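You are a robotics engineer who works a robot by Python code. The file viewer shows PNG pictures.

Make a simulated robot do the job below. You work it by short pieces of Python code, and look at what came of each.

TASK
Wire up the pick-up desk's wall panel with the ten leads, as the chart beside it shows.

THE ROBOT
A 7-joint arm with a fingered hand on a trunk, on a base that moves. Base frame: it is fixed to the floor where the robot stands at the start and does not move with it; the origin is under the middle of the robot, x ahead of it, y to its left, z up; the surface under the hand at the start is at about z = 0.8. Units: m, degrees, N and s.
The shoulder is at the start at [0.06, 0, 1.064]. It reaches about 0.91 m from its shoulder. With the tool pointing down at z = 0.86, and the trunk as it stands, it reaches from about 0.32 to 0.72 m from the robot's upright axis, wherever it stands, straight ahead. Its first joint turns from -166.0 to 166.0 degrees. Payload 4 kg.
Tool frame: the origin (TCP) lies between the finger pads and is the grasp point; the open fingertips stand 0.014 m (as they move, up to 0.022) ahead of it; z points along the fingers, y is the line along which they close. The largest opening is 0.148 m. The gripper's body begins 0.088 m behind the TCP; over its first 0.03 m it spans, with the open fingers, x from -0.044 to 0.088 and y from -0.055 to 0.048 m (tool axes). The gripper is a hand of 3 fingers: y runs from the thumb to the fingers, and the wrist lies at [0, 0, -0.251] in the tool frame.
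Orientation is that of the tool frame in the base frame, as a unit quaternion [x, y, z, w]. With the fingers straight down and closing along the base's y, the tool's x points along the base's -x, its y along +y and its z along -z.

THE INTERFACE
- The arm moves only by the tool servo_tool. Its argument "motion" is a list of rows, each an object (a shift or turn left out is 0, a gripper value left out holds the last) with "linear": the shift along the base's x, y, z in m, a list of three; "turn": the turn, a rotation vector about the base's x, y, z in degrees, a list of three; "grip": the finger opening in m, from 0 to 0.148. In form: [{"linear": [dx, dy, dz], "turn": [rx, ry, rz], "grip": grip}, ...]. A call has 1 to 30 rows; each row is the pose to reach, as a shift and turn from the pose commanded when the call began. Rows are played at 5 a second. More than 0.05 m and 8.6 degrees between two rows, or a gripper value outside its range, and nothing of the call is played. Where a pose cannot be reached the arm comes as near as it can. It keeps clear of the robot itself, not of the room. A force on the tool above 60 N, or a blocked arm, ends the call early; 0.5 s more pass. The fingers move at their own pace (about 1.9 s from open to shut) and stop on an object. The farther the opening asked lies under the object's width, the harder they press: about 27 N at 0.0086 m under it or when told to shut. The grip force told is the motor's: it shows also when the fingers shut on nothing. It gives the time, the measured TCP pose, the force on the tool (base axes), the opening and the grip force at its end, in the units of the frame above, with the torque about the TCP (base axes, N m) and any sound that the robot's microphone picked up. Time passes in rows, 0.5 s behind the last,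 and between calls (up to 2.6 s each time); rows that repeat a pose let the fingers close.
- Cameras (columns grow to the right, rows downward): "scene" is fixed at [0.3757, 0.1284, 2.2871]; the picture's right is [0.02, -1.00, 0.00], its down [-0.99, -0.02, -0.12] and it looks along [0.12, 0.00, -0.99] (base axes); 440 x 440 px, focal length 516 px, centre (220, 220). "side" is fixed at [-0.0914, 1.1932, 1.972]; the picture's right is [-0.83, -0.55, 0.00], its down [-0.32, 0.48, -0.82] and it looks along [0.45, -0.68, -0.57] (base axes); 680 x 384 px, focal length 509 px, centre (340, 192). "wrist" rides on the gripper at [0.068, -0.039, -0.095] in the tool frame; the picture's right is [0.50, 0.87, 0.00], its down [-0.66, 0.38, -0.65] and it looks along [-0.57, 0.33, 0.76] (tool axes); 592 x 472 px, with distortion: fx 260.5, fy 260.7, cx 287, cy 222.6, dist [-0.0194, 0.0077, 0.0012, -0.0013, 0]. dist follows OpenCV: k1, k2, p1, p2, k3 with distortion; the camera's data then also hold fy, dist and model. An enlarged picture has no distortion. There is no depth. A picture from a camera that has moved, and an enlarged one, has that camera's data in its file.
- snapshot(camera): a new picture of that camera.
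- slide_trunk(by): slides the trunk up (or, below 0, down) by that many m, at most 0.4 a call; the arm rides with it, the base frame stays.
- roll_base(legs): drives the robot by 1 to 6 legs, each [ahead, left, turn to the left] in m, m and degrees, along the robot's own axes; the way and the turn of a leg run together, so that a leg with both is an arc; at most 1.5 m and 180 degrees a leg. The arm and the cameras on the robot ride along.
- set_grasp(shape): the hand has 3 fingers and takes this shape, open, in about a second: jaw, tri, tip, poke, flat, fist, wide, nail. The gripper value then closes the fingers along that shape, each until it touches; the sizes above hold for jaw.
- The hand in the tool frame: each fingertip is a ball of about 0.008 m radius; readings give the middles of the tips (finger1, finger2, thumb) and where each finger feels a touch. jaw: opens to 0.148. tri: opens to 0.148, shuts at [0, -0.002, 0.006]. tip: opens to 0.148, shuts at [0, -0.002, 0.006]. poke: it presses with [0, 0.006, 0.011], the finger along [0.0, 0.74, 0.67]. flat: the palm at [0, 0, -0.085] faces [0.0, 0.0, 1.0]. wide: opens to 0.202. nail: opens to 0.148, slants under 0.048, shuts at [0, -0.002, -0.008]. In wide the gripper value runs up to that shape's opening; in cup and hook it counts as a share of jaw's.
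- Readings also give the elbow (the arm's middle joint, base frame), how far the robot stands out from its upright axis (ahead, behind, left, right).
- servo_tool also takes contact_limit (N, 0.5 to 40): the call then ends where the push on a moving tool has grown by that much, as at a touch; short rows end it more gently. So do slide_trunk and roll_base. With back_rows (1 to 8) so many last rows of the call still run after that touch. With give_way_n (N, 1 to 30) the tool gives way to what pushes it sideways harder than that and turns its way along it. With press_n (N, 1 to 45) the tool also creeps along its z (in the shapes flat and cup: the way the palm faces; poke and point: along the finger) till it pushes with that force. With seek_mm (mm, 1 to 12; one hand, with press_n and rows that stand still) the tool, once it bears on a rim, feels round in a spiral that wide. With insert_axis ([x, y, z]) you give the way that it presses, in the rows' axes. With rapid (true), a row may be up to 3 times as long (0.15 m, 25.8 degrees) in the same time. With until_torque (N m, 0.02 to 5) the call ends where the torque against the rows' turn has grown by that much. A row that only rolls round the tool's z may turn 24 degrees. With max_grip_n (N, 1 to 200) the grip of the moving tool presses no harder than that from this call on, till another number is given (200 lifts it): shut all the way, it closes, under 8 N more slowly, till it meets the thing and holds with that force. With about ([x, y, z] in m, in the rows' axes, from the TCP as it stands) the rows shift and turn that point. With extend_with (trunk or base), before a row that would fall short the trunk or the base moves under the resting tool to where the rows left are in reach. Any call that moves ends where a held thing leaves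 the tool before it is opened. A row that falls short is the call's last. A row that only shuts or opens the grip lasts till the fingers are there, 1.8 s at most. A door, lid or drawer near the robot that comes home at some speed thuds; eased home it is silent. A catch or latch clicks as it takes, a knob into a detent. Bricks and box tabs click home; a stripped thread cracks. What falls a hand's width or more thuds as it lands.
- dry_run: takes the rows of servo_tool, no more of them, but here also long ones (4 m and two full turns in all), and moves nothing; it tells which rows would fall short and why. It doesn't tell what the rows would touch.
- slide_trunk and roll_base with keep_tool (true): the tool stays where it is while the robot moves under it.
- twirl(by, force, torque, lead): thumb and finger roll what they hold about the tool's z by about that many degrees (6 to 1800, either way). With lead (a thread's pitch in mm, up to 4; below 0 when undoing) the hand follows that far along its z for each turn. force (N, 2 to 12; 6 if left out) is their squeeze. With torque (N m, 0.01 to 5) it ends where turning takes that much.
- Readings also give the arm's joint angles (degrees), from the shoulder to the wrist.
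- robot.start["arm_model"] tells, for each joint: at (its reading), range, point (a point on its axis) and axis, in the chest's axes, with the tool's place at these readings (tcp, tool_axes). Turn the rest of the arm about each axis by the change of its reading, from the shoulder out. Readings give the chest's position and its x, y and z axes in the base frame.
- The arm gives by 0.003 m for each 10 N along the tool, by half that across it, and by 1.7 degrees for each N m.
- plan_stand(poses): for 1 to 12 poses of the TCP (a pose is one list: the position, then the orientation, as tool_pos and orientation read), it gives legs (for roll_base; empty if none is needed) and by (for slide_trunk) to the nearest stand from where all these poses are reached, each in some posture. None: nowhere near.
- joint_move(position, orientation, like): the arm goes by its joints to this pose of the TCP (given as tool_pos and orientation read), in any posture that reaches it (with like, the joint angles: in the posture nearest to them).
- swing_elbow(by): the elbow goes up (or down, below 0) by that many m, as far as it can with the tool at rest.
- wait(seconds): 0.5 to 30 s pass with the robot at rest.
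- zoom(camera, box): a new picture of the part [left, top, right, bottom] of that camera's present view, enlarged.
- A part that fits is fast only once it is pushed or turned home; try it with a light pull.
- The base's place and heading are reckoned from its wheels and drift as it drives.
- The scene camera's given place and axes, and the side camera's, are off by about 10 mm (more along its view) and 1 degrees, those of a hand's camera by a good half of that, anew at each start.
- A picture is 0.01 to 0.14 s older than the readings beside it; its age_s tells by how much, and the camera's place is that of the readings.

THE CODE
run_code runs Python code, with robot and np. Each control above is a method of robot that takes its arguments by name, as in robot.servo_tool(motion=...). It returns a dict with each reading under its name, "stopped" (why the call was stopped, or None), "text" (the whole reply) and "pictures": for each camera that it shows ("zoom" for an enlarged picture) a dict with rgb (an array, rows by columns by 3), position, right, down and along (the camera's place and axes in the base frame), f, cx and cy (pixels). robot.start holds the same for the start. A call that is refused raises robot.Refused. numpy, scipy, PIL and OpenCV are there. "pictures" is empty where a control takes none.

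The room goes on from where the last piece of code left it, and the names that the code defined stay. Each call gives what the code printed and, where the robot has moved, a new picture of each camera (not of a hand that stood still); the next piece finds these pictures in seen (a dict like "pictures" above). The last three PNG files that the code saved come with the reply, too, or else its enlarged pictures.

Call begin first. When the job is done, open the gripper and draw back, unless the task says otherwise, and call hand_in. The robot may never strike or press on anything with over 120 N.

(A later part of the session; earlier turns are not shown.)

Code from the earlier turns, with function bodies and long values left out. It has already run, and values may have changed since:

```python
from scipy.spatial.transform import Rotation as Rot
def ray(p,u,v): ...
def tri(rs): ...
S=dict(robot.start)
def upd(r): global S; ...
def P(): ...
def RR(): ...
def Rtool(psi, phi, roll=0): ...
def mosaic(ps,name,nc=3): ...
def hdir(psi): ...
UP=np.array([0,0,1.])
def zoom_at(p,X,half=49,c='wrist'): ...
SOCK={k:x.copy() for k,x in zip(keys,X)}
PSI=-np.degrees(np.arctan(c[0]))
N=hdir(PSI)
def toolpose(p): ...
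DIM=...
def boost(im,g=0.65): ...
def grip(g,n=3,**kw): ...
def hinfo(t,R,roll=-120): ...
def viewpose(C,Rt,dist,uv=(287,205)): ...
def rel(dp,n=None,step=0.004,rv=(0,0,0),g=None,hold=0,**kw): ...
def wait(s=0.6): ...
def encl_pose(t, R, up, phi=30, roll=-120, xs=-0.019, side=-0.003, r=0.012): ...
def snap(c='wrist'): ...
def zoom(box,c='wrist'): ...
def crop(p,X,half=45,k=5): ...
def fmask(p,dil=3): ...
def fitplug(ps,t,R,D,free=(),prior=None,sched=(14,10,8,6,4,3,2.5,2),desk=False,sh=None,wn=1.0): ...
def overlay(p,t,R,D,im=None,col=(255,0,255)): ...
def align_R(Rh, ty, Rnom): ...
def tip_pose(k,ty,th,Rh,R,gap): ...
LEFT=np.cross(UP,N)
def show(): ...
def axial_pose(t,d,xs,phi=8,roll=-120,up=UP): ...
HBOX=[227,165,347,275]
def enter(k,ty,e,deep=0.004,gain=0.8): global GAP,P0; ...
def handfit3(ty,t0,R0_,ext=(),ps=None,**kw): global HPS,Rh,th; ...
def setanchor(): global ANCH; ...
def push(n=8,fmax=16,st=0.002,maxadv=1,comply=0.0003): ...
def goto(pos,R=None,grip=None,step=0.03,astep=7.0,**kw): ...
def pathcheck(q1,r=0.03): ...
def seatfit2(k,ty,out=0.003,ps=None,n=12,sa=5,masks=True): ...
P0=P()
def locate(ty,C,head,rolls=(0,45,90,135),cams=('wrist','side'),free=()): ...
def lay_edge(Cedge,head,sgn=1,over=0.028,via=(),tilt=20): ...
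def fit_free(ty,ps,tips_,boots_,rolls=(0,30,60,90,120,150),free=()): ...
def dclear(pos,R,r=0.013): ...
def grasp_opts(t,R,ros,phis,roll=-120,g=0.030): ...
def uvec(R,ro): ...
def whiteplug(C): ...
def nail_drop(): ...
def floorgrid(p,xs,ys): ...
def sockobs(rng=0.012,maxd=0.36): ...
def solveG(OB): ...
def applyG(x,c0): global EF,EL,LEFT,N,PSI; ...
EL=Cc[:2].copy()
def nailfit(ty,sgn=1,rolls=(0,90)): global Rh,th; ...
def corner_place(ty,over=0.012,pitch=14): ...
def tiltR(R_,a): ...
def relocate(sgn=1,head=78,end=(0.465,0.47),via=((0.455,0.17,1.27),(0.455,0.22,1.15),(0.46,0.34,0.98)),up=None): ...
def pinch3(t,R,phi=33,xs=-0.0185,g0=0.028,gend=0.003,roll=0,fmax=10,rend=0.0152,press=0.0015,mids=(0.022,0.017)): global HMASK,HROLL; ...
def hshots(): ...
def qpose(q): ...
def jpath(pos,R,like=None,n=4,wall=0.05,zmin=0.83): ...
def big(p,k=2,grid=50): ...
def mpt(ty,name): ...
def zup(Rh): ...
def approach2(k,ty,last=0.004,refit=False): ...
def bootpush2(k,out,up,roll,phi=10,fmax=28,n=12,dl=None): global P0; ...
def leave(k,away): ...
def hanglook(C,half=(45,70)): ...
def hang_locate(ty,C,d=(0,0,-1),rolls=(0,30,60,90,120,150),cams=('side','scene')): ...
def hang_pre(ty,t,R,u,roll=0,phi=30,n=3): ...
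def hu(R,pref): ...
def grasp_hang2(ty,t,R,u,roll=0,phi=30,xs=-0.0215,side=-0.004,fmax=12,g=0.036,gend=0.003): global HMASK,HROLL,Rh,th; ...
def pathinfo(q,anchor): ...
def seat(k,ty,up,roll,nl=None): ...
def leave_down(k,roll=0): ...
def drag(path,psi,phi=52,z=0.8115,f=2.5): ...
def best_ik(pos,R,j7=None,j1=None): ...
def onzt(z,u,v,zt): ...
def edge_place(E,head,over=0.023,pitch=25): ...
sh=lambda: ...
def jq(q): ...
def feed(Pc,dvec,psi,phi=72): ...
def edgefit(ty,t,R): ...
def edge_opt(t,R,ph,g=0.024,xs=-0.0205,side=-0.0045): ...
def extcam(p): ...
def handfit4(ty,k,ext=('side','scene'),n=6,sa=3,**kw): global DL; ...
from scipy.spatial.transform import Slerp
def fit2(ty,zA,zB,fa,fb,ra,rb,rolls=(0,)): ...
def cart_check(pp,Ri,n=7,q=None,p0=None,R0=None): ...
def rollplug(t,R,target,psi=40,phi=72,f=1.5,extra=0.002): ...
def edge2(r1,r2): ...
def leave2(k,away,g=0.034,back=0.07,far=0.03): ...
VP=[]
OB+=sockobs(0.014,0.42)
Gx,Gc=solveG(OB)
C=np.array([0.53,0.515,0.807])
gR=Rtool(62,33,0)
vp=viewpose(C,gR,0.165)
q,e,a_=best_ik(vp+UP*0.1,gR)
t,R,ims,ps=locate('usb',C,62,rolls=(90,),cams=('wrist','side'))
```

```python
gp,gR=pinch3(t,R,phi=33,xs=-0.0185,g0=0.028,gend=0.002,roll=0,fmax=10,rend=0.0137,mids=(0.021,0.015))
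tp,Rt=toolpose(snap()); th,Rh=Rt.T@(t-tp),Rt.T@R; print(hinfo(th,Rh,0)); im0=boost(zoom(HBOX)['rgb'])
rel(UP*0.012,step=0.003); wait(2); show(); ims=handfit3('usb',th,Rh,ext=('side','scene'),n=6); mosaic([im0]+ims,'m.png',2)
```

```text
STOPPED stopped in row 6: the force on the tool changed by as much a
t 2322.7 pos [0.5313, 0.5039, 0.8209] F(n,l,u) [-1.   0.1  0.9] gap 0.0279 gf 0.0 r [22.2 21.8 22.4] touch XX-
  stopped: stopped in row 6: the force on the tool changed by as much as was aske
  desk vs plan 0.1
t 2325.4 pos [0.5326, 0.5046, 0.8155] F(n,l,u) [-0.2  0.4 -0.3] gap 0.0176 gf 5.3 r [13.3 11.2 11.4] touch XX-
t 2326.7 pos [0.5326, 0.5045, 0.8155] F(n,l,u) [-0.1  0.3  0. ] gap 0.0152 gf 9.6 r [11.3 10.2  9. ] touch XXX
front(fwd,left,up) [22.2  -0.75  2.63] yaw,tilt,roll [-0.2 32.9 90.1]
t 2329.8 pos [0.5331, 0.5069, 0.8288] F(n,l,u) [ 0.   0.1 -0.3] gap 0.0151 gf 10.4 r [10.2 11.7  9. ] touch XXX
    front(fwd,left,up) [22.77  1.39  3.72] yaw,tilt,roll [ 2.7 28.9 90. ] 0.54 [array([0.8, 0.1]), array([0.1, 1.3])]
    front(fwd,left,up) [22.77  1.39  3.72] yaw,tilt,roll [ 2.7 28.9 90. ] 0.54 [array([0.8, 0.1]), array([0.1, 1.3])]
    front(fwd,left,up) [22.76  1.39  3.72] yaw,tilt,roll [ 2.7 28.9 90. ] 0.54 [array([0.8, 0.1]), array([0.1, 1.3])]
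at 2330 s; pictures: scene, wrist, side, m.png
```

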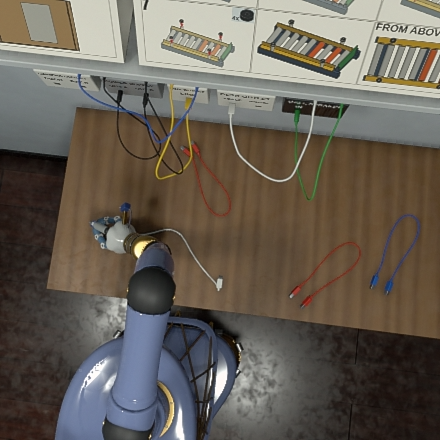

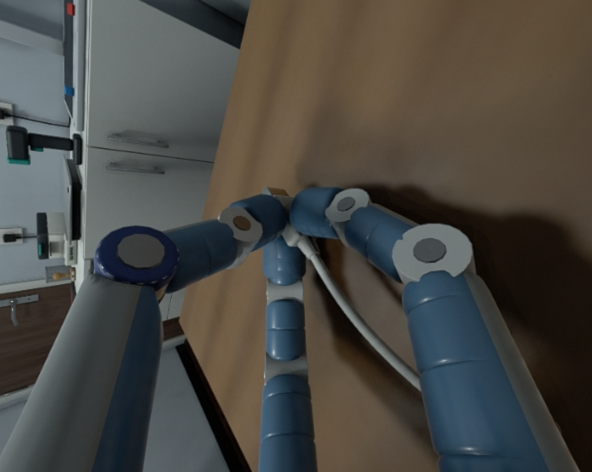

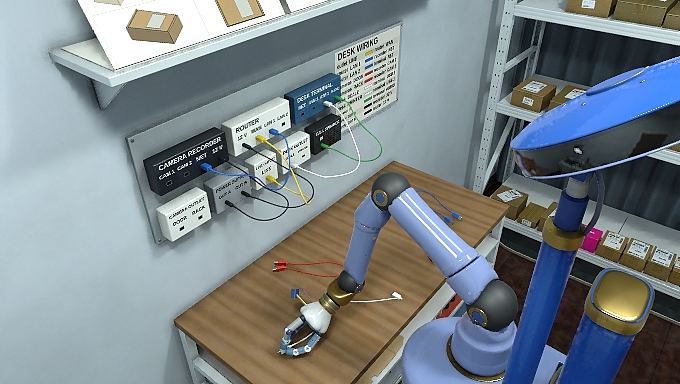

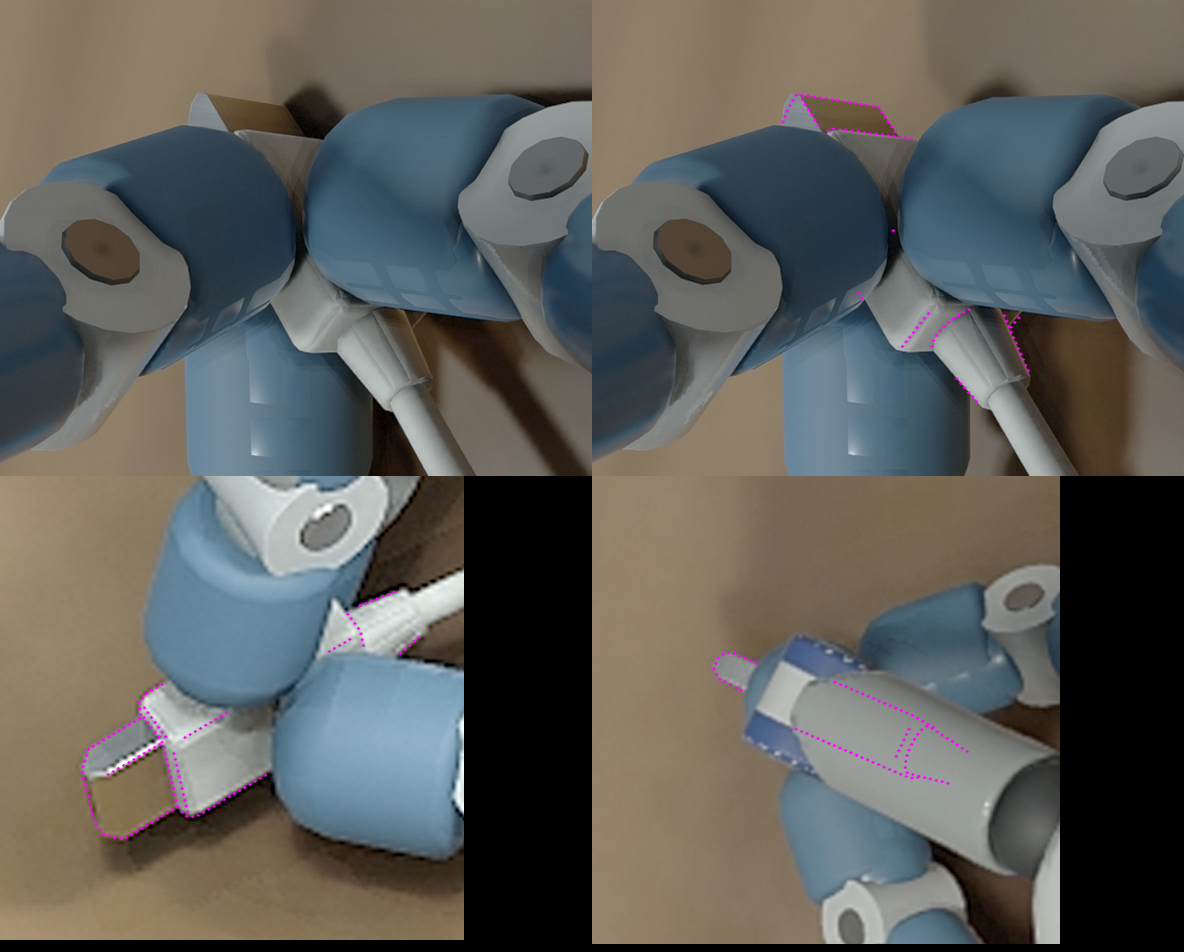

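```python
setanchor(); k='USB1'
goto(P()+UP*0.12,RR(),step=0.012); 
Ri=align_R(Rh,'usb',axial_pose(SOCK[k],N,0,29,0,LEFT)[1]); pp=tip_pose(k,'usb',th,Rh,Ri,0.20)+LEFT*0.02
sl=Slerp([0,1],Rot.concatenate([RR(),Ri])); pm=np.array([0.52,0.36,1.29]); Rm=sl(0.45)
q=cart_check(pm,Rm,4); q=cart_check(pp,Ri,5,q,pm,Rm); q=cart_check(tip_pose(k,'usb',th,Rh,Ri,-0.014),Ri,3,q,pp,Ri); print(best_ik(pp,Ri))
```

```text
[ 10.  36.  12. 123.  92.  46.  26.] 0.0 w [0.44 0.32 1.08] c [0.57 0.42 1.03]
[ 10.  11.  10. 129.  85.  37.  40.] 0.0 w [0.39 0.32 1.22] c [0.54 0.39 1.17]
[ 15.  -8.  14. 126.  60.  31.  68.] 0.0 w [0.35 0.32 1.34] c [0.51 0.37 1.29]
[ 30. -19.  24. 116.  39.  35.  88.] 0.0 w [0.32 0.34 1.44] c [0.49 0.35 1.41]
[ 30. -19.  24. 116.  39.  35.  88.] 0.0 w [0.32 0.34 1.44] c [0.49 0.35 1.41]
[ 31. -20.  21. 122.  37.  20.  81.] 0.0 w [0.31 0.32 1.41] c [0.48 0.3  1.4 ]
[ 23. -17.  11. 127.  31.  -1.  76.] 0.0 w [0.31 0.29 1.37] c [0.48 0.25 1.39]
[ 22. -10.   6. 131.  18. -22.  81.] 0.0 w [0.32 0.26 1.32] c [0.48 0.2  1.37]
[ 25.   1.   3. 130.  13. -45.  80.] 0.0 w [0.33 0.21 1.27] c [0.48 0.15 1.34]
[ 25.   1.   3. 130.  13. -45.  80.] 0.0 w [0.33 0.21 1.27] c [0.48 0.15 1.34]
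[ 21.  17.   3. 109.  20. -41.  73.] 0.0 w [0.44 0.19 1.27] c [0.59 0.13 1.34]
[ 16.  33.   1.  83.  29. -33.  64.] 0.0 w [0.54 0.16 1.27] c [0.69 0.1  1.34]
(array([ 21.4662,   1.1855,  -0.0194, 130.1093,  12.8026, -44.7035,  80.3999]), np.float64(5.893176413523091e-06), np.float64(0.003199133900813533))
at 2332 s; pictures: scene, wrist, side
```

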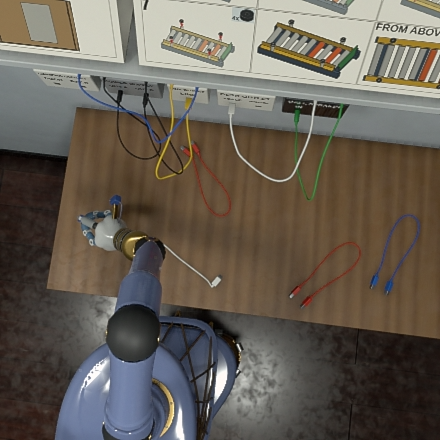

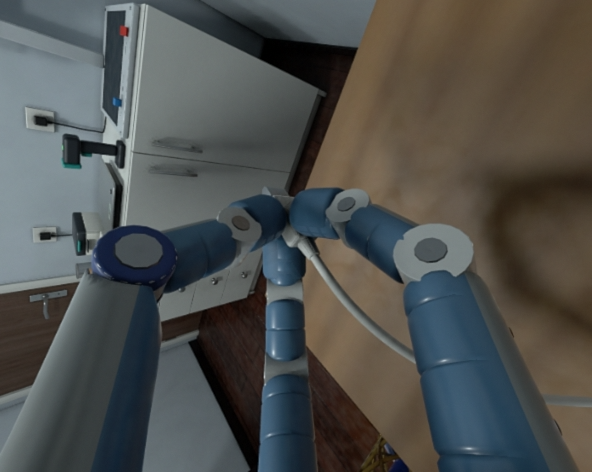

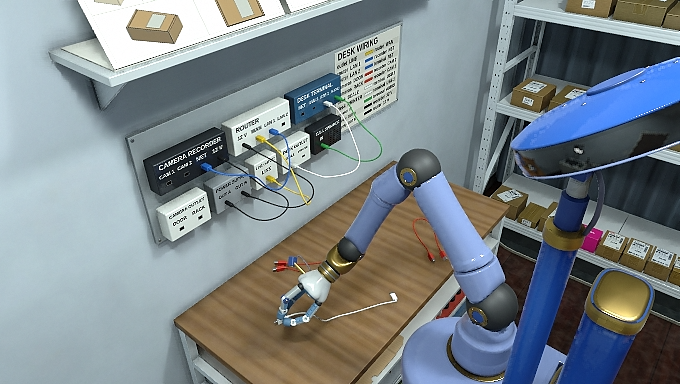

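```python
goto(pm,Rm,step=0.012,astep=4); wait(1); show(); print(S['joint angles'])
q,e,a_=best_ik(pp,Ri); print(pathcheck(q),pathinfo(q,pp)[1])
jpath(pp,Ri,like=q,n=5); wait(3); show()
```

```text
t 2340.6 pos [0.5187, 0.36, 1.2912] F(n,l,u) [ 0.5  0.2 -0.4] gap 0.0151 gf 9.9 r [ 9.8 10.5  7.2] touch XXX
[20.1, -18.1, 16.8, 115.4, 32.3, 32.7, 93.0]
(0.191, 1.213) [[0.52, 0.36, 1.29], [0.55, 0.29, 1.28], [0.56, 0.23, 1.28], [0.56, 0.18, 1.28], [0.56, 0.13, 1.27], [0.55, 0.09, 1.28], [0.54, 0.06, 1.28]]
jpath [21.5, 1.5, 0.0, 129.9, 12.8, -45.0, 80.5] 0.191 1.213
t 2349.8 pos [0.537, 0.0599, 1.2798] F(n,l,u) [-0.1  0.  -0.3] gap 0.0143 gf 10.1 r [10.2 10.2  7.5] touch XXX
at 2350 s; pictures: scene, wrist, side
```

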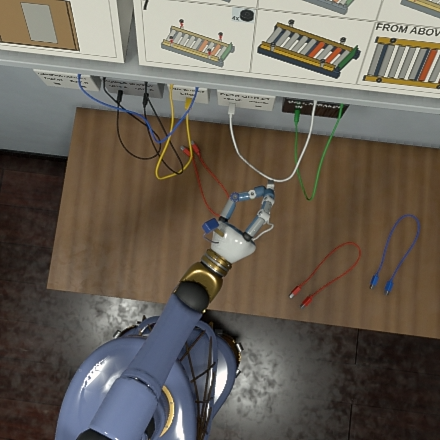

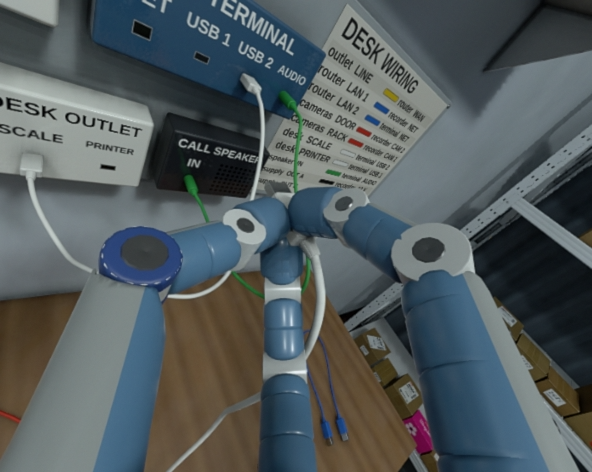

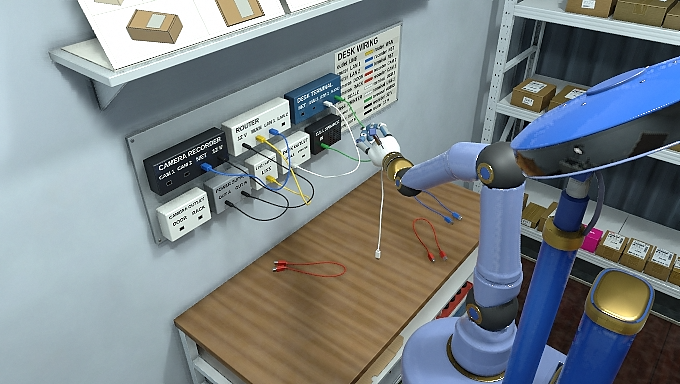

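```python
goto(tip_pose(k,'usb',th,Rh,Ri,0.08),Ri,step=0.006); wait(2); show()
HMASK=None; ims=handfit4('usb',k,n=8,sa=4); mosaic(ims,'m.png',3)
```

```text
t 2357.6 pos [0.6516, 0.0249, 1.2791] F(n,l,u) [ 0.1 -0.1 -0.3] gap 0.0137 gf 10.0 r [10.2 10.2  6.6] touch XXX
DL [-1.1  0.1 -1.6] ['USB1', 'TNET']
    front(fwd,left,up) [22.93 -0.96  4.18] yaw,tilt,roll [-6.8 33.5 95.6] 0.48 [array([0.2, 0. ]), array([ 0.1, -0.3])]
    front(fwd,left,up) [23.95 -0.34  3.86] yaw,tilt,roll [-6.  33.  94.8] 0.43 [array([0.1, 0. ]), array([ 0.9, -0.9])]
    front(fwd,left,up) [23.87 -0.38  3.87] yaw,tilt,roll [-5.9 32.9 94.6] 0.42 [array([0.1, 0. ]), array([ 0.8, -0.8])]
at 2358 s; pictures: scene, wrist, side, m.png
```

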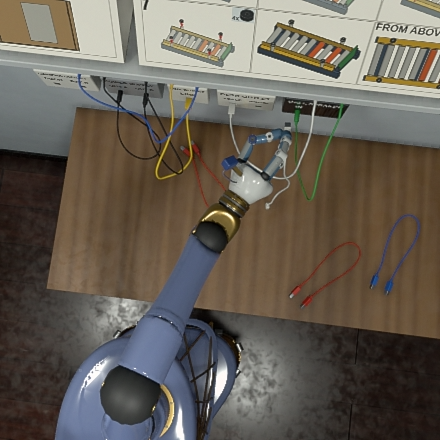

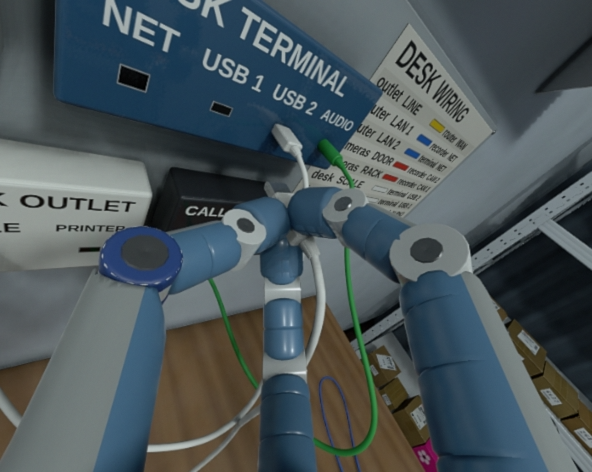

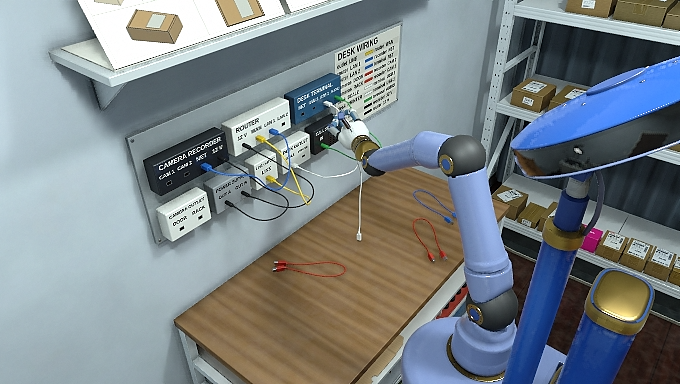

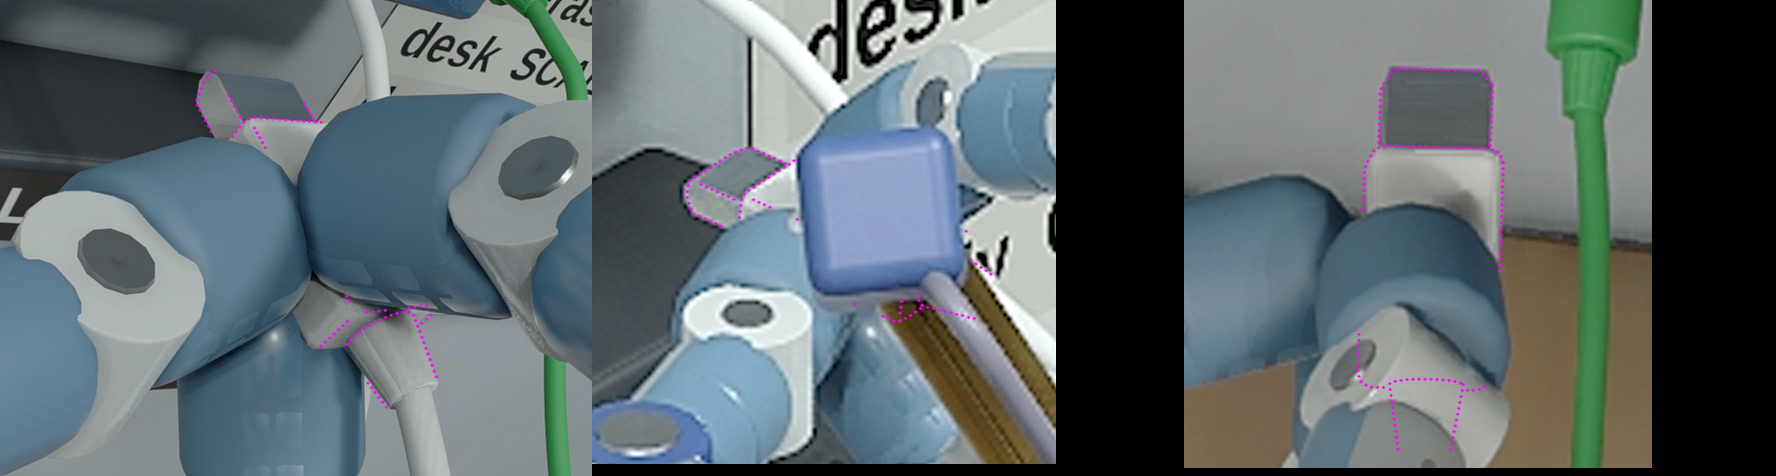

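```python
setanchor()
Ri=align_R(Rh,'usb',RR()); goto(tip_pose(k,'usb',th,Rh,Ri,0.065),Ri,step=0.006,astep=3); wait(0.7)
ims0=handfit4('usb',k,n=5); setanchor()
e,ims=approach2(k,'usb',last=0.004); show(); print(S['joint angles']); mosaic(ims0+ims,'m.png',2)
```

```text
DL [ 0.6 -0.2 -0.6] ['USB1', 'TNET', 'PRINTER']
    front(fwd,left,up) [23.67 -0.57  3.64] yaw,tilt,roll [-5.4 31.6 91.4] 0.4 [array([0.1, 0.4]), array([ 0.7, -0.5])]
    front(fwd,left,up) [23.35 -0.91  3.83] yaw,tilt,roll [-5.6 31.5 91. ] 0.38 [array([-0. ,  0.9]), array([ 0.4, -0.5])]
    front(fwd,left,up) [23.22 -1.01  3.94] yaw,tilt,roll [-5.6 31.6 91.5] 0.37 [array([0. , 1.3]), array([ 0.2, -0.5])]
USB1: cam [-0.7 -0.4 -0.5] ['TNET'] 1.36 | err n,l,u [16.03  1.81 -1.17] | plug ypr [-0.1 -0.1  0.3] | fit 0.00 front(fwd,left,up) [23.67 -0.57  3.64] yaw,tilt,roll [-5.4 31.6 91.4] gap 0.0137
USB1: cam [-0.3 -1.4 -0.9] ['TNET'] 1.33 | err n,l,u [ 4.54 -0.71  0.08] | plug ypr [ 0.4 -0.1 -0.3] | fit 0.00 front(fwd,left,up) [23.67 -0.57  3.64] yaw,tilt,roll [-5.4 31.6 91.4] gap 0.0137
t 2366.7 pos [0.7263, 0.0166, 1.2805] F(n,l,u) [ 0.1 -0.  -0.2] gap 0.0137 gf 9.3 r [10.2 10.2  6.6] touch XXX
[10.5, 29.1, -5.7, 84.2, 45.8, -24.2, 49.8]
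at 2367 s; pictures: scene, wrist, side, m.png
```

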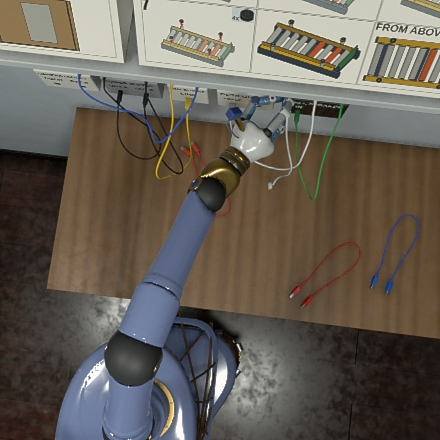

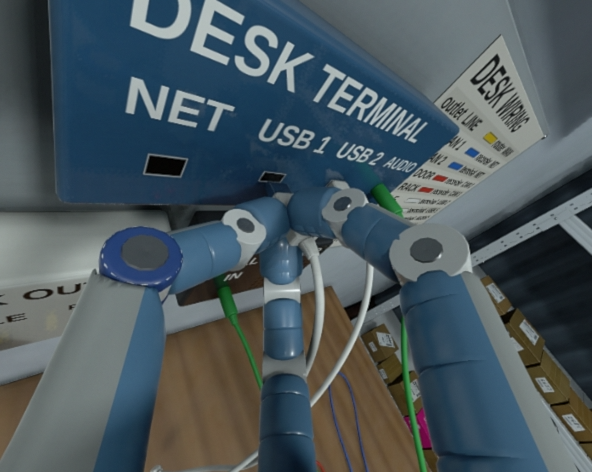

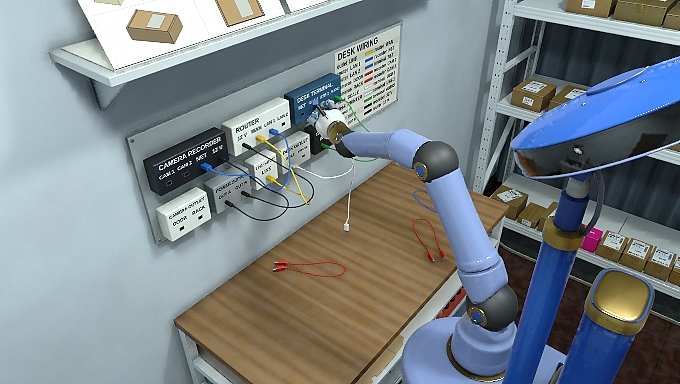

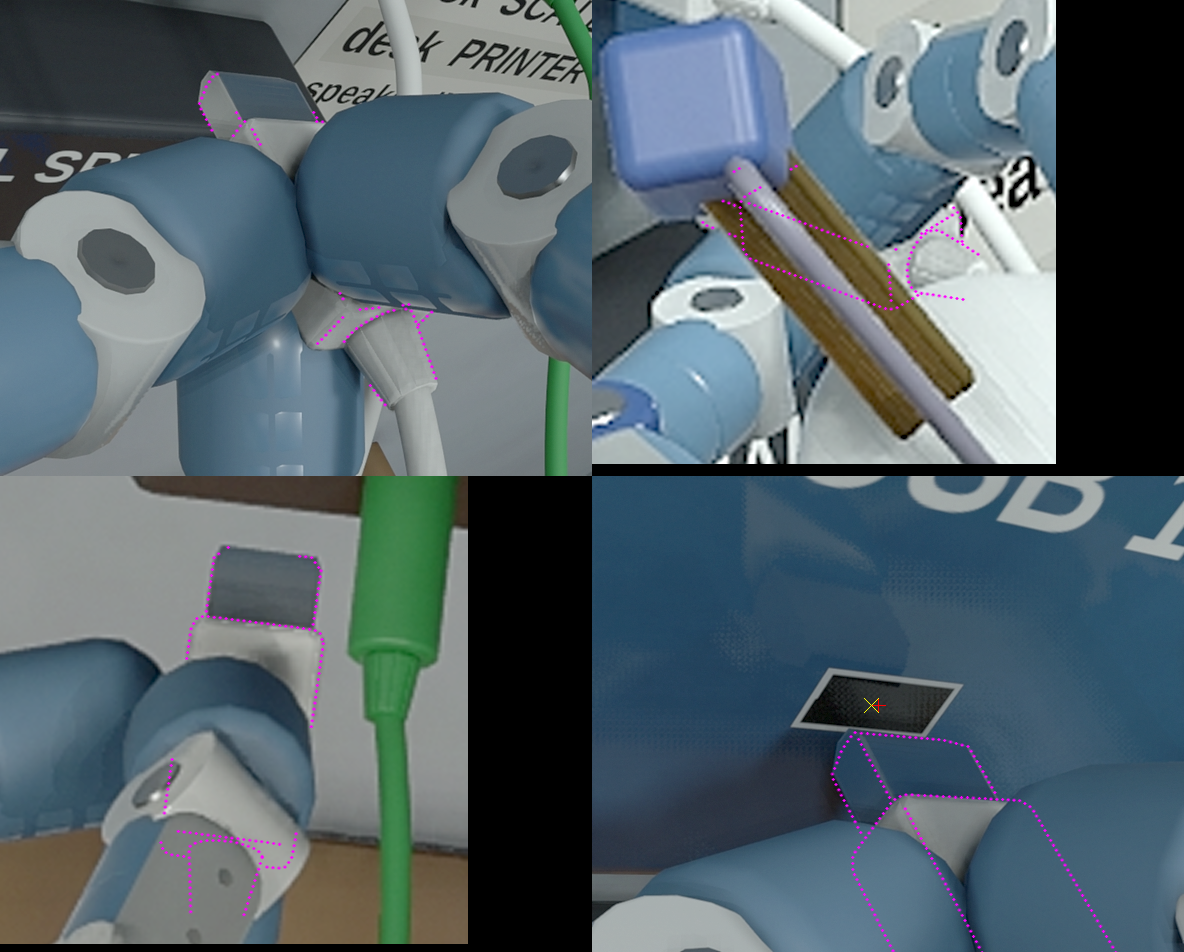

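```python
ok=enter(k,'usb',e,deep=0.003,gain=0.7); z0=boost(zoom(HBOX)['rgb'])
if ok or (P()-P0)@N>0.0015: got=push(8,fmax=14.5,st=0.002,maxadv=0.013); print(got); show()
mosaic([z0,boost(zoom(HBOX)['rgb'])],'m.png',2)
```

```text
t 2370.5 pos [0.7336, 0.0167, 1.2798] F(n,l,u) [-1.7  0.6 -0.5] gap 0.0114 gf 9.9 r [10.2 10.2  6.8] touch XXX
adv 2.7 STOP
    adv 2.8 [-3.7  1.  -0.9] gap 0.0118  
    adv 3.9 [-5.8  1.7 -1.1] gap 0.0118  
    adv 5.3 [-7.   1.8 -0.8] gap 0.013  
    adv 6.5 [-8.8  2.1 -0.9] gap 0.0125  
    adv 7.8 [-10.7   2.6  -0.4] gap 0.0118  
    adv 7.9 [-10.6   3.1  -0.1] gap 0.0126  
    adv 11.9 [-10.6   3.4  -0.3] gap 0.0126  
    adv 14.3 [-12.2   3.1  -0.9] gap 0.0125  
False
t 2381.3 pos [0.7456, 0.0189, 1.2808] F(n,l,u) [-12.2   3.1  -0.9] gap 0.0125 gf 9.9 r [ 9.8 11.6  4.7] touch XXX
at 2381 s; pictures: scene, wrist, side, m.png
```

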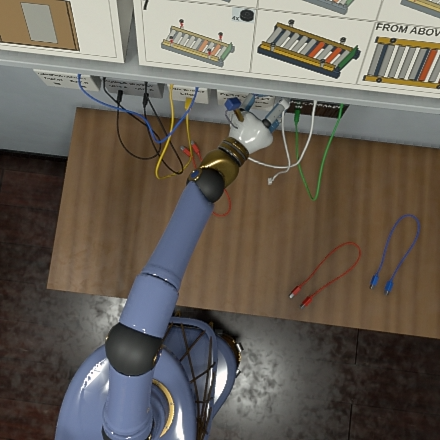

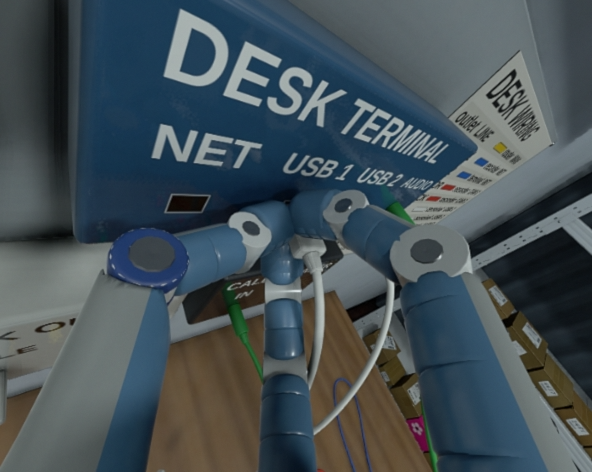

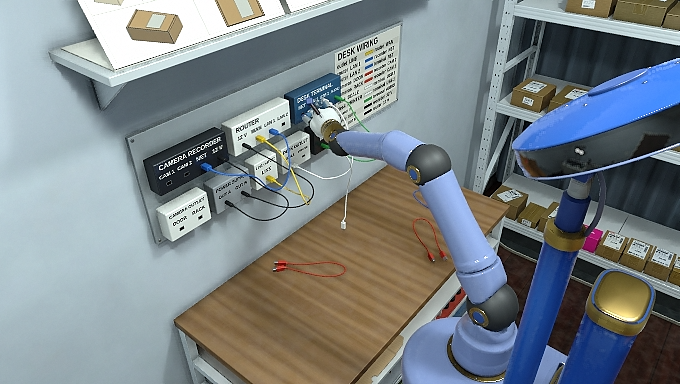

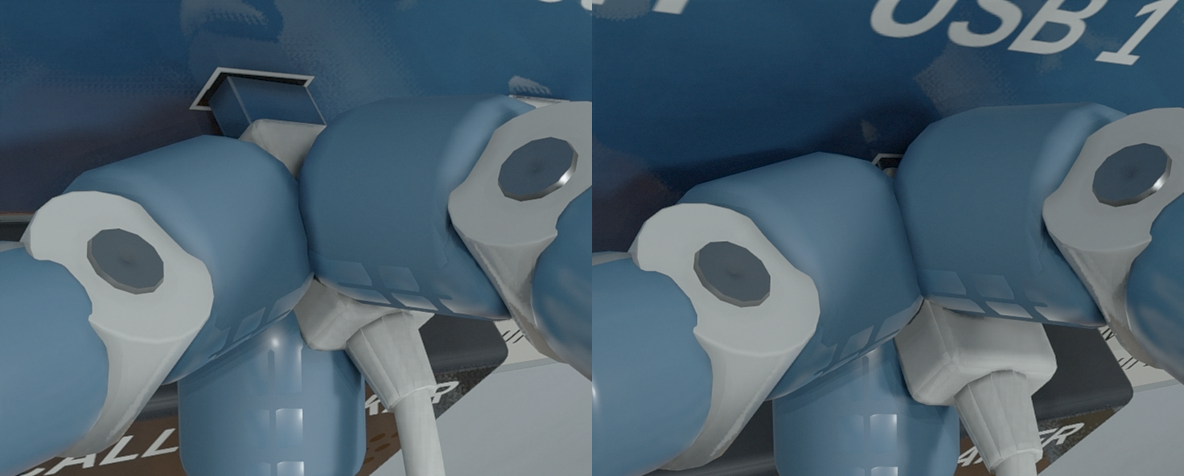

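```python
rel(-N*0.006,step=0.001,hold=1); show(); grip(0.034,4,max_grip_n=200); show()
gp,gR=axial_pose(SOCK[k],N,-0.042,12,0,LEFT); goto(gp,gR,step=0.004,astep=3,contact_limit=4); wait(0.8); show()
t,R,ims=seatfit2(k,'usb',out=0.003); mosaic(ims,'m.png',2)
```

```text
t 2383.1 pos [0.7443, 0.0189, 1.2801] F(n,l,u) [-1.8  1.2  1.1] gap 0.0113 gf 9.6 r [10.8 10.6  5.6] touch XXX
t 2385.0 pos [0.7369, 0.0148, 1.2792] F(n,l,u) [-6.8 -1.8 -0.1] gap 0.0325 gf 0.1 r [25.3 26.3 21.8] touch --X
t 2388.1 pos [0.7209, 0.0121, 1.2789] F(n,l,u) [-0.1  0.5  0.1] gap 0.033 gf 0.0 r [25.3 26.3 25.2] touch ---
cam [ 0.3 -1.2 -1.1] ['USB1', 'TNET'] 0.79
USB1: out 2.5 mm, ypr [-1.5  3.7 -0.1], score 0.50 [array([ 0.1, -0. ]), array([-0., -0.])]
USB1: out 2.6 mm, ypr [-2.1  3.2  0.1], score 0.49 [array([ 0. , -0.1]), array([-0., -0.])]
at 2388 s; pictures: scene, wrist, side, m.png
```

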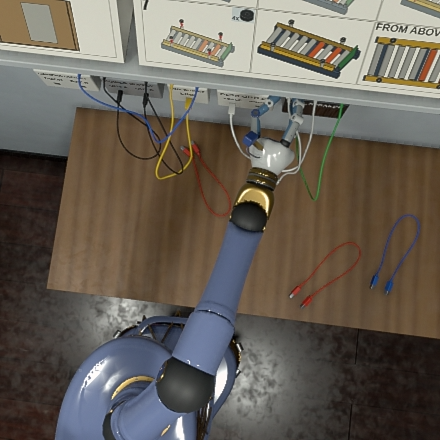

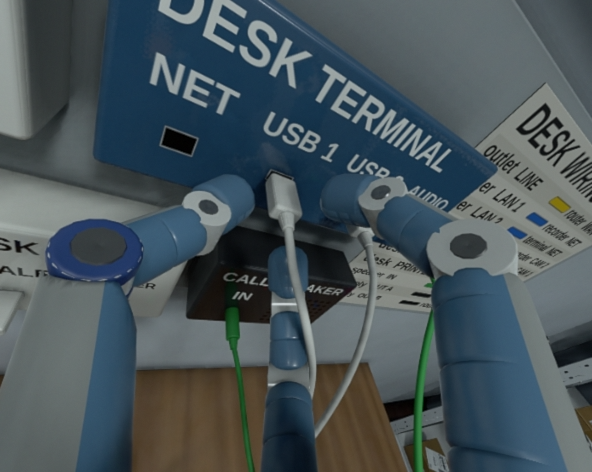

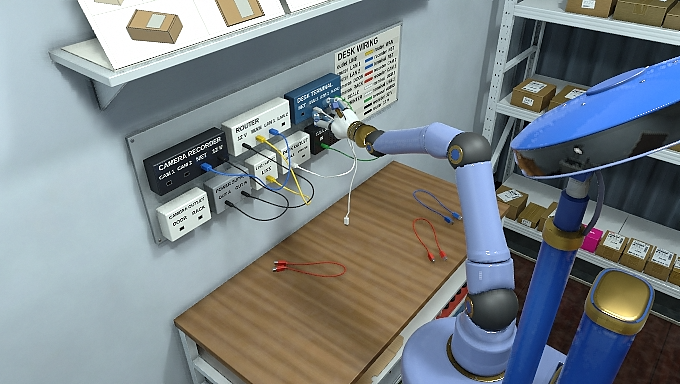

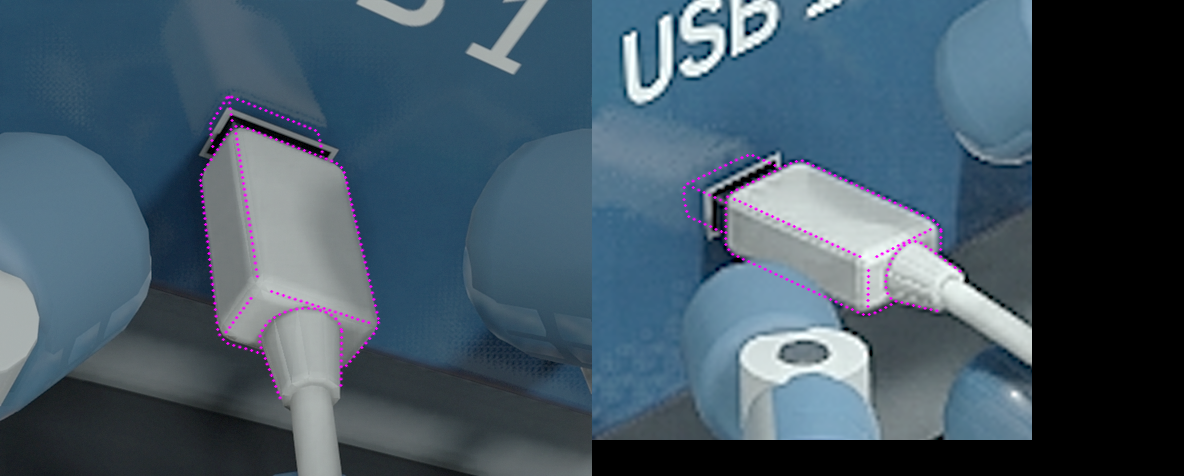

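```python
got=bootpush2(k,0.0025,LEFT,0); print(got); show(); mosaic([boost(zoom(HBOX)['rgb'])],'m.png',1)
```

```text
t 2395.0 pos [0.7206, 0.0103, 1.28] F(n,l,u) [-0.4  1.  -0.1] gap 0.0102 gf 5.4 r [ 8.5 10.6  9.4] touch XXX
    adv -0.6 [-4.2  1.2  0.8] gap 0.0094  
    adv -0.4 [-9.2  2.3 -0. ] gap 0.0093  
    adv 2.9 [-9.7  2.4  0. ] gap 0.0093 SNAP 
    adv 2.3 [-10.8   1.1   0.3] gap 0.0093  
    adv 2.6 [-14.3   0.9  -0. ] gap 0.0094  
True
t 2401.0 pos [0.7232, 0.0103, 1.2817] F(n,l,u) [-14.3   0.9  -0. ] gap 0.0094 gf 8.0 r [ 7.7 10.4  7.8] touch XXX
at 2401 s; pictures: scene, wrist, side, m.png
```

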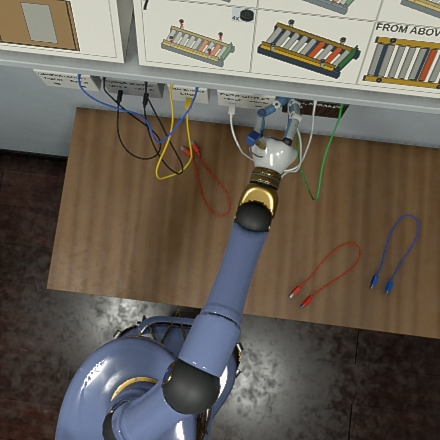

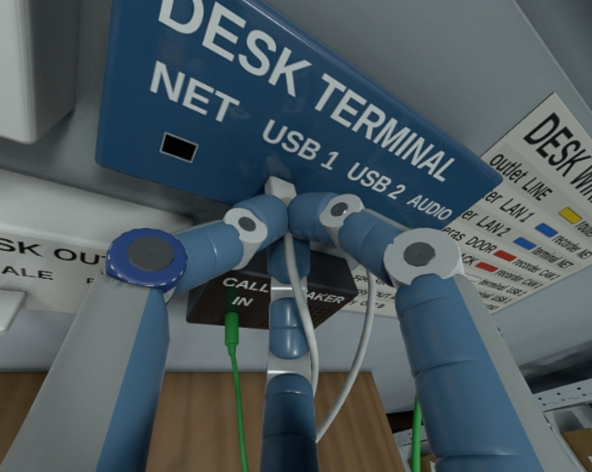

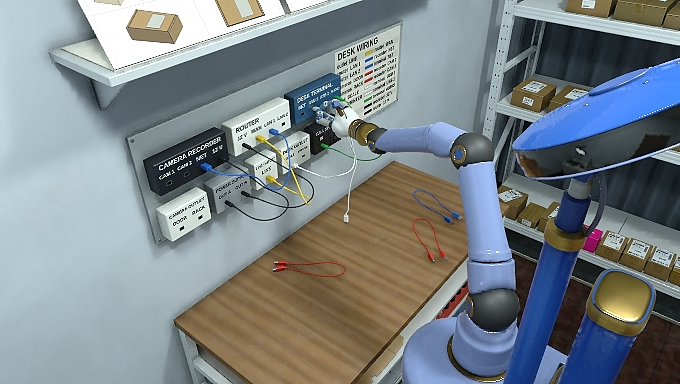

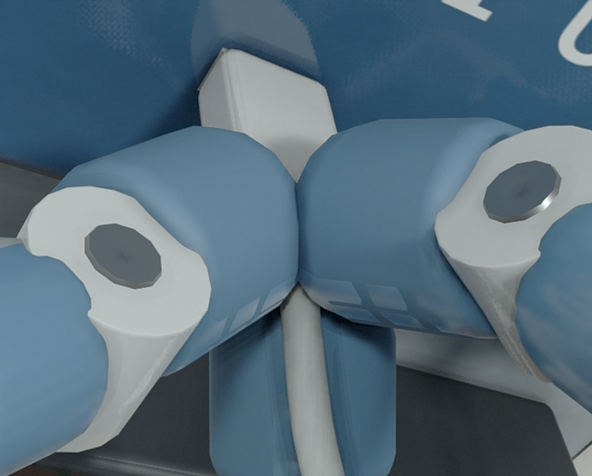

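```python
leave2('USB1',LEFT,back=0.08,far=0.04); wait(3)
goto(P()-N*0.06+LEFT*0.05+UP*0.05,RR(),step=0.02); wait(2)
a,b=hanglook(np.array([0.64,0.02,0.89]),half=(60,80)); mosaic([a,b],'m.png',2)
```

```text
t 2403.7 pos [0.7255, 0.0114, 1.2804] F(n,l,u) [-0.9  0.   0.1] gap 0.034 gf 0.0 r [24.1 24.6 24.7] touch ---
t 2412.1 pos [0.6298, 0.1065, 1.2798] F(n,l,u) [-0.1  0.4  0.2] gap 0.034 gf 0.1 r [24.1 24.6 24.7] touch ---
clear
at 2419 s; pictures: scene, wrist, side, m.png
```

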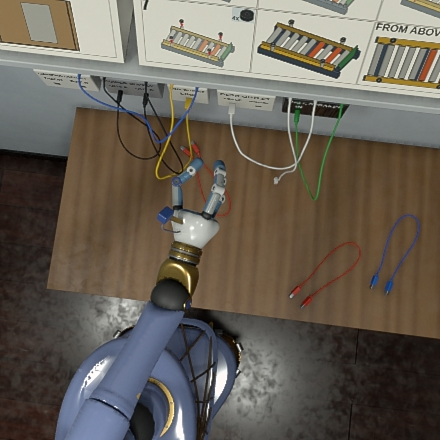

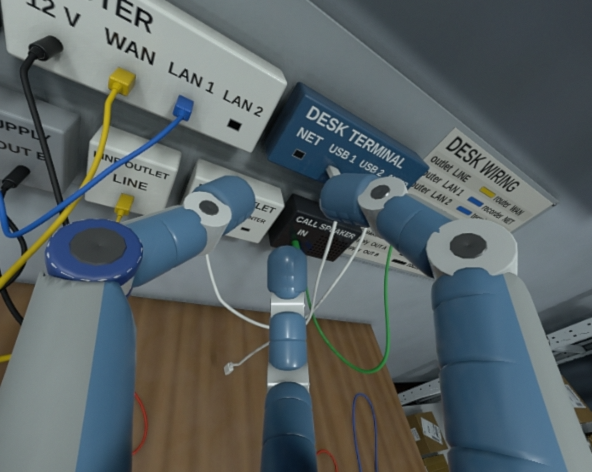

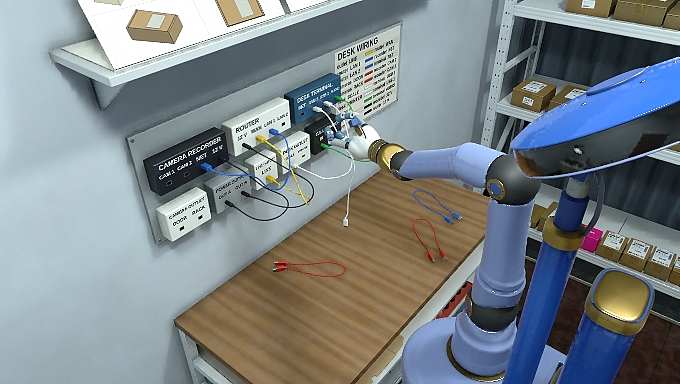

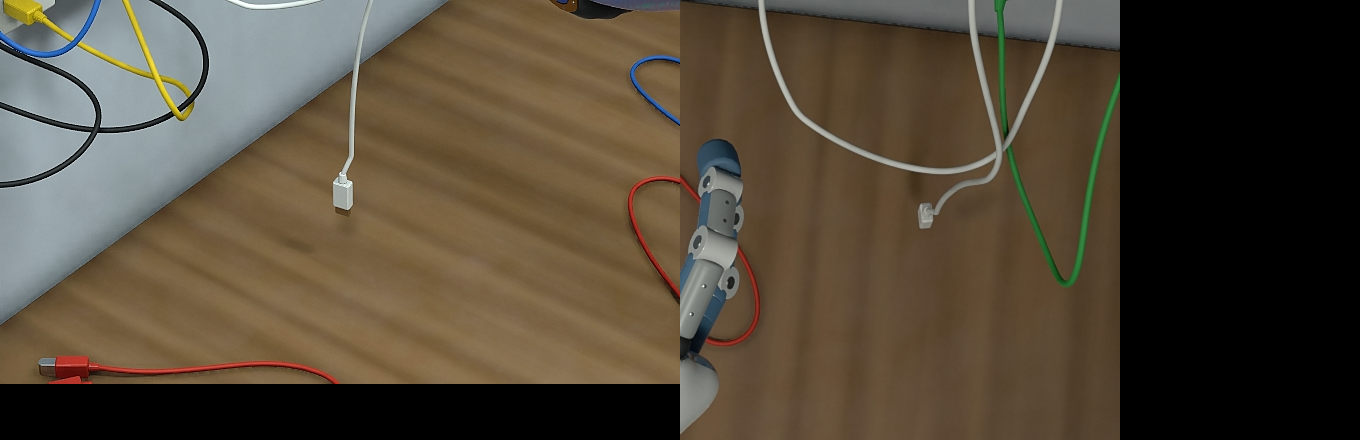

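```python
C,er=tri([ray(a,343,193),ray(b,246,215)]); print(C,er)
t,R,ims=hang_locate('usb',C); mosaic(ims,'m.png',2)
for nm,u in (('wide',hu(R,100)),('narrow',R[:,1]*np.sign(R[:,1]@hdir(180)))):
  for ro in (0,-120):
    gp,gR=encl_pose(t,R,u,30,ro,xs=-0.0225,side=-0.005)
    q,e,a_=best_ik(gp,gR); w=gp-gR.apply([0,0,0.251]); cam=gp+gR.apply([0.068,-0.039,-0.095])
    print(nm,int(np.degrees(np.arctan2(u[1],u[0]))),ro,q.round(0),round(e,4),'wrist',w.round(3),'cam',cam.round(3))
for ro in (0,-120):
    Rf=Rtool(PSI,25,ro); print(ro,best_ik(SOCK['PRINTER']-N*0.02,Rf))
s=snap('side'); sc=snap('scene')
print('loopA low',tri([ray(s,331,176),ray(sc,255,161)]))
```

```text
[ 0.6478 -0.0005  0.8706] [np.float64(0.00029028622400197165), np.float64(0.0002902862240021255)]
hang [0.648  0.0003 0.858 ] [-0.001 -0.011 -1.   ] wide normal heading [(0.62, 93), (0.62, 93), (0.62, 93), (0.37, 144)] [array([-0.4, -0.8])]
wide 93 0 [ 12.  65.  -6.  54. -29.  51.  82.] 0.0 wrist [0.639 0.131 1.098] cam [0.71  0.09  0.943]
wide 93 -120 [ 14.  65.  -3.  54. -33.  52. -36.] 0.0 wrist [0.639 0.131 1.098] cam [0.575 0.081 0.944]
narrow -176 0 [ 35.  58.   5.  69.  28.  33. -64.] 0.0 wrist [ 0.52  -0.006  1.099] cam [0.56  0.063 0.944]
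narrow -176 -120 [  56.   67.   47.   69.  -35.   35. -145.] 0.0 wrist [ 0.52  -0.006  1.099] cam [ 0.569 -0.072  0.945]
0 (array([  22.205 ,   36.8714,   -1.4268,   82.0773,  -83.0911,  -20.1988, -106.1284]), np.float64(1.771087999829264e-05), np.float64(0.014075396654729188))
-120 (array([50.0481, 43.8914, 43.1613, 82.0794, -3.2709,  1.5073, 31.7707]), np.float64(9.409759878313763e-06), np.float64(0.009742002777234523))
loopA low (array([0.6526, 0.0711, 1.1002]), [np.float64(0.004950337724355151), np.float64(0.004950337724355063)])
at 2419 s; pictures: m.png
```

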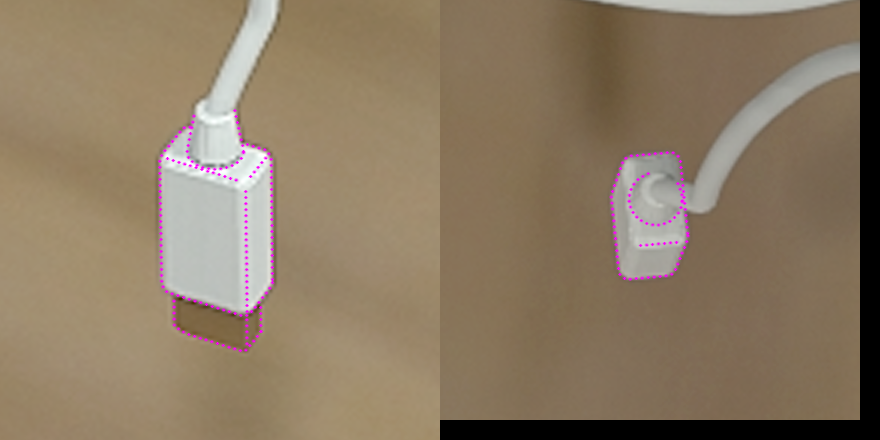

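```python
u=hdir(108); gp,gR=encl_pose(t,R,u,38,-120,xs=-0.0215,side=-0.004); pre=gp+u*0.05+UP*0.03-N*0.09
grip(0.05,2); goto(np.array([0.50,0.16,1.25]),RR(),step=0.02)
q,e,a_=best_ik(pre,gR); print(q.round(0),e,pathcheck(q),S['joint angles'])
qa=np.array(S['joint angles'])
for f in np.linspace(0,1,7):
    p_,R_=qpose(qa+(q-qa)*f); print(p_.round(2),(p_-R_.apply([0,0,0.251])).round(2),(p_+R_.apply([0.068,-0.039,-0.095])).round(2))
print((gp+u*0.05-gR.apply([0,0,0.251])).round(3))
```

```text
near joint limit [ 49.7 -10.   23.2 145.1 -20.9 -49.1 108.2]
[  9.  40.  -3. 106. -72.  30.  -2.] 1.2427141689269317e-05 (0.175, 0.877) [49.7, -10.0, 23.2, 145.1, -20.9, -49.1, 108.2]
[0.5  0.16 1.25] [0.26 0.23 1.25] [0.42 0.23 1.32]
[0.53 0.16 1.18] [0.3  0.22 1.24] [0.47 0.24 1.25]
[0.55 0.16 1.11] [0.34 0.2  1.23] [0.5  0.25 1.17]
[0.56 0.15 1.04] [0.38 0.19 1.21] [0.5  0.24 1.09]
[0.55 0.13 0.98] [0.42 0.19 1.18] [0.48 0.22 1.02]
[0.54 0.1  0.93] [0.46 0.2  1.14] [0.46 0.18 0.97]
[0.54 0.06 0.91] [0.49 0.21 1.11] [0.45 0.13 0.96]
[0.584 0.201 1.076]
at 2421 s; pictures: scene, wrist, side
```

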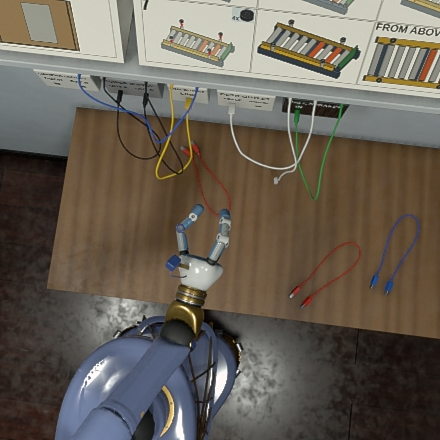

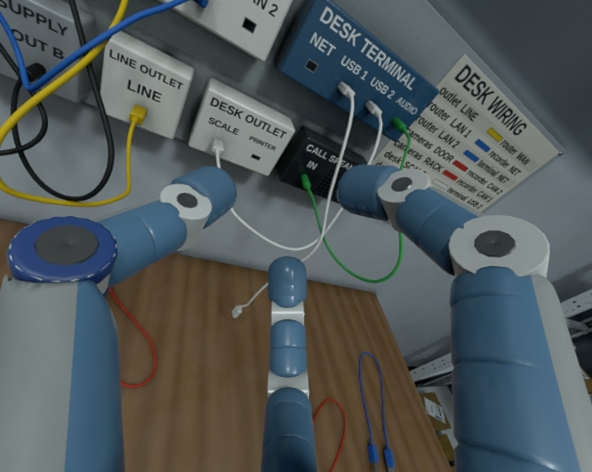

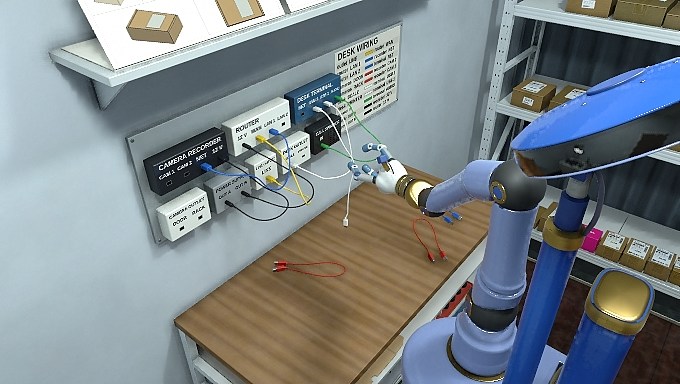

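```python
jpath(pre,gR,like=q,n=5); goto(gp+u*0.04+UP*0.005,gR,step=0.008,contact_limit=3); wait(1.5); show()
C=t-R[:,0]*0.013; ps=[zoom_at(snap(),C,62),crop(zoom_at(snap('scene'),C,37,'scene'),C,70,3)]
for p in ps: p['mask']=fmask(p)
t1,R1,D,sco=fitplug(ps,t,R,DIM['usb'],sched=(30,20,12,8,6,4,3,2),wn=0.5); print('moved',((t1-t)*1000).round(1),R1[:,0].round(3),int(np.degrees(np.arctan2(R1[1,2],R1[0,2]))),round(sco,2),ps[1]['SH'])
mosaic([overlay(p,t1,R1,D) for p in ps],'m.png',2)
```

```text
jpath [9.5, 40.2, -2.9, 105.2, -71.7, 30.2, -2.9] 0.175 0.878
t 2432.2 pos [0.633, 0.0417, 0.8849] F(n,l,u) [ 0.   0.2 -0. ] gap 0.0503 gf 0.0 r [32.3 32.6 32.3] touch ---
moved [ 0.9 -1.2  0.3] [-0.007 -0.007 -1.   ] 93 0.59 [ 0.0009 -0.0018]
at 2432 s; pictures: scene, wrist, side, m.png
```

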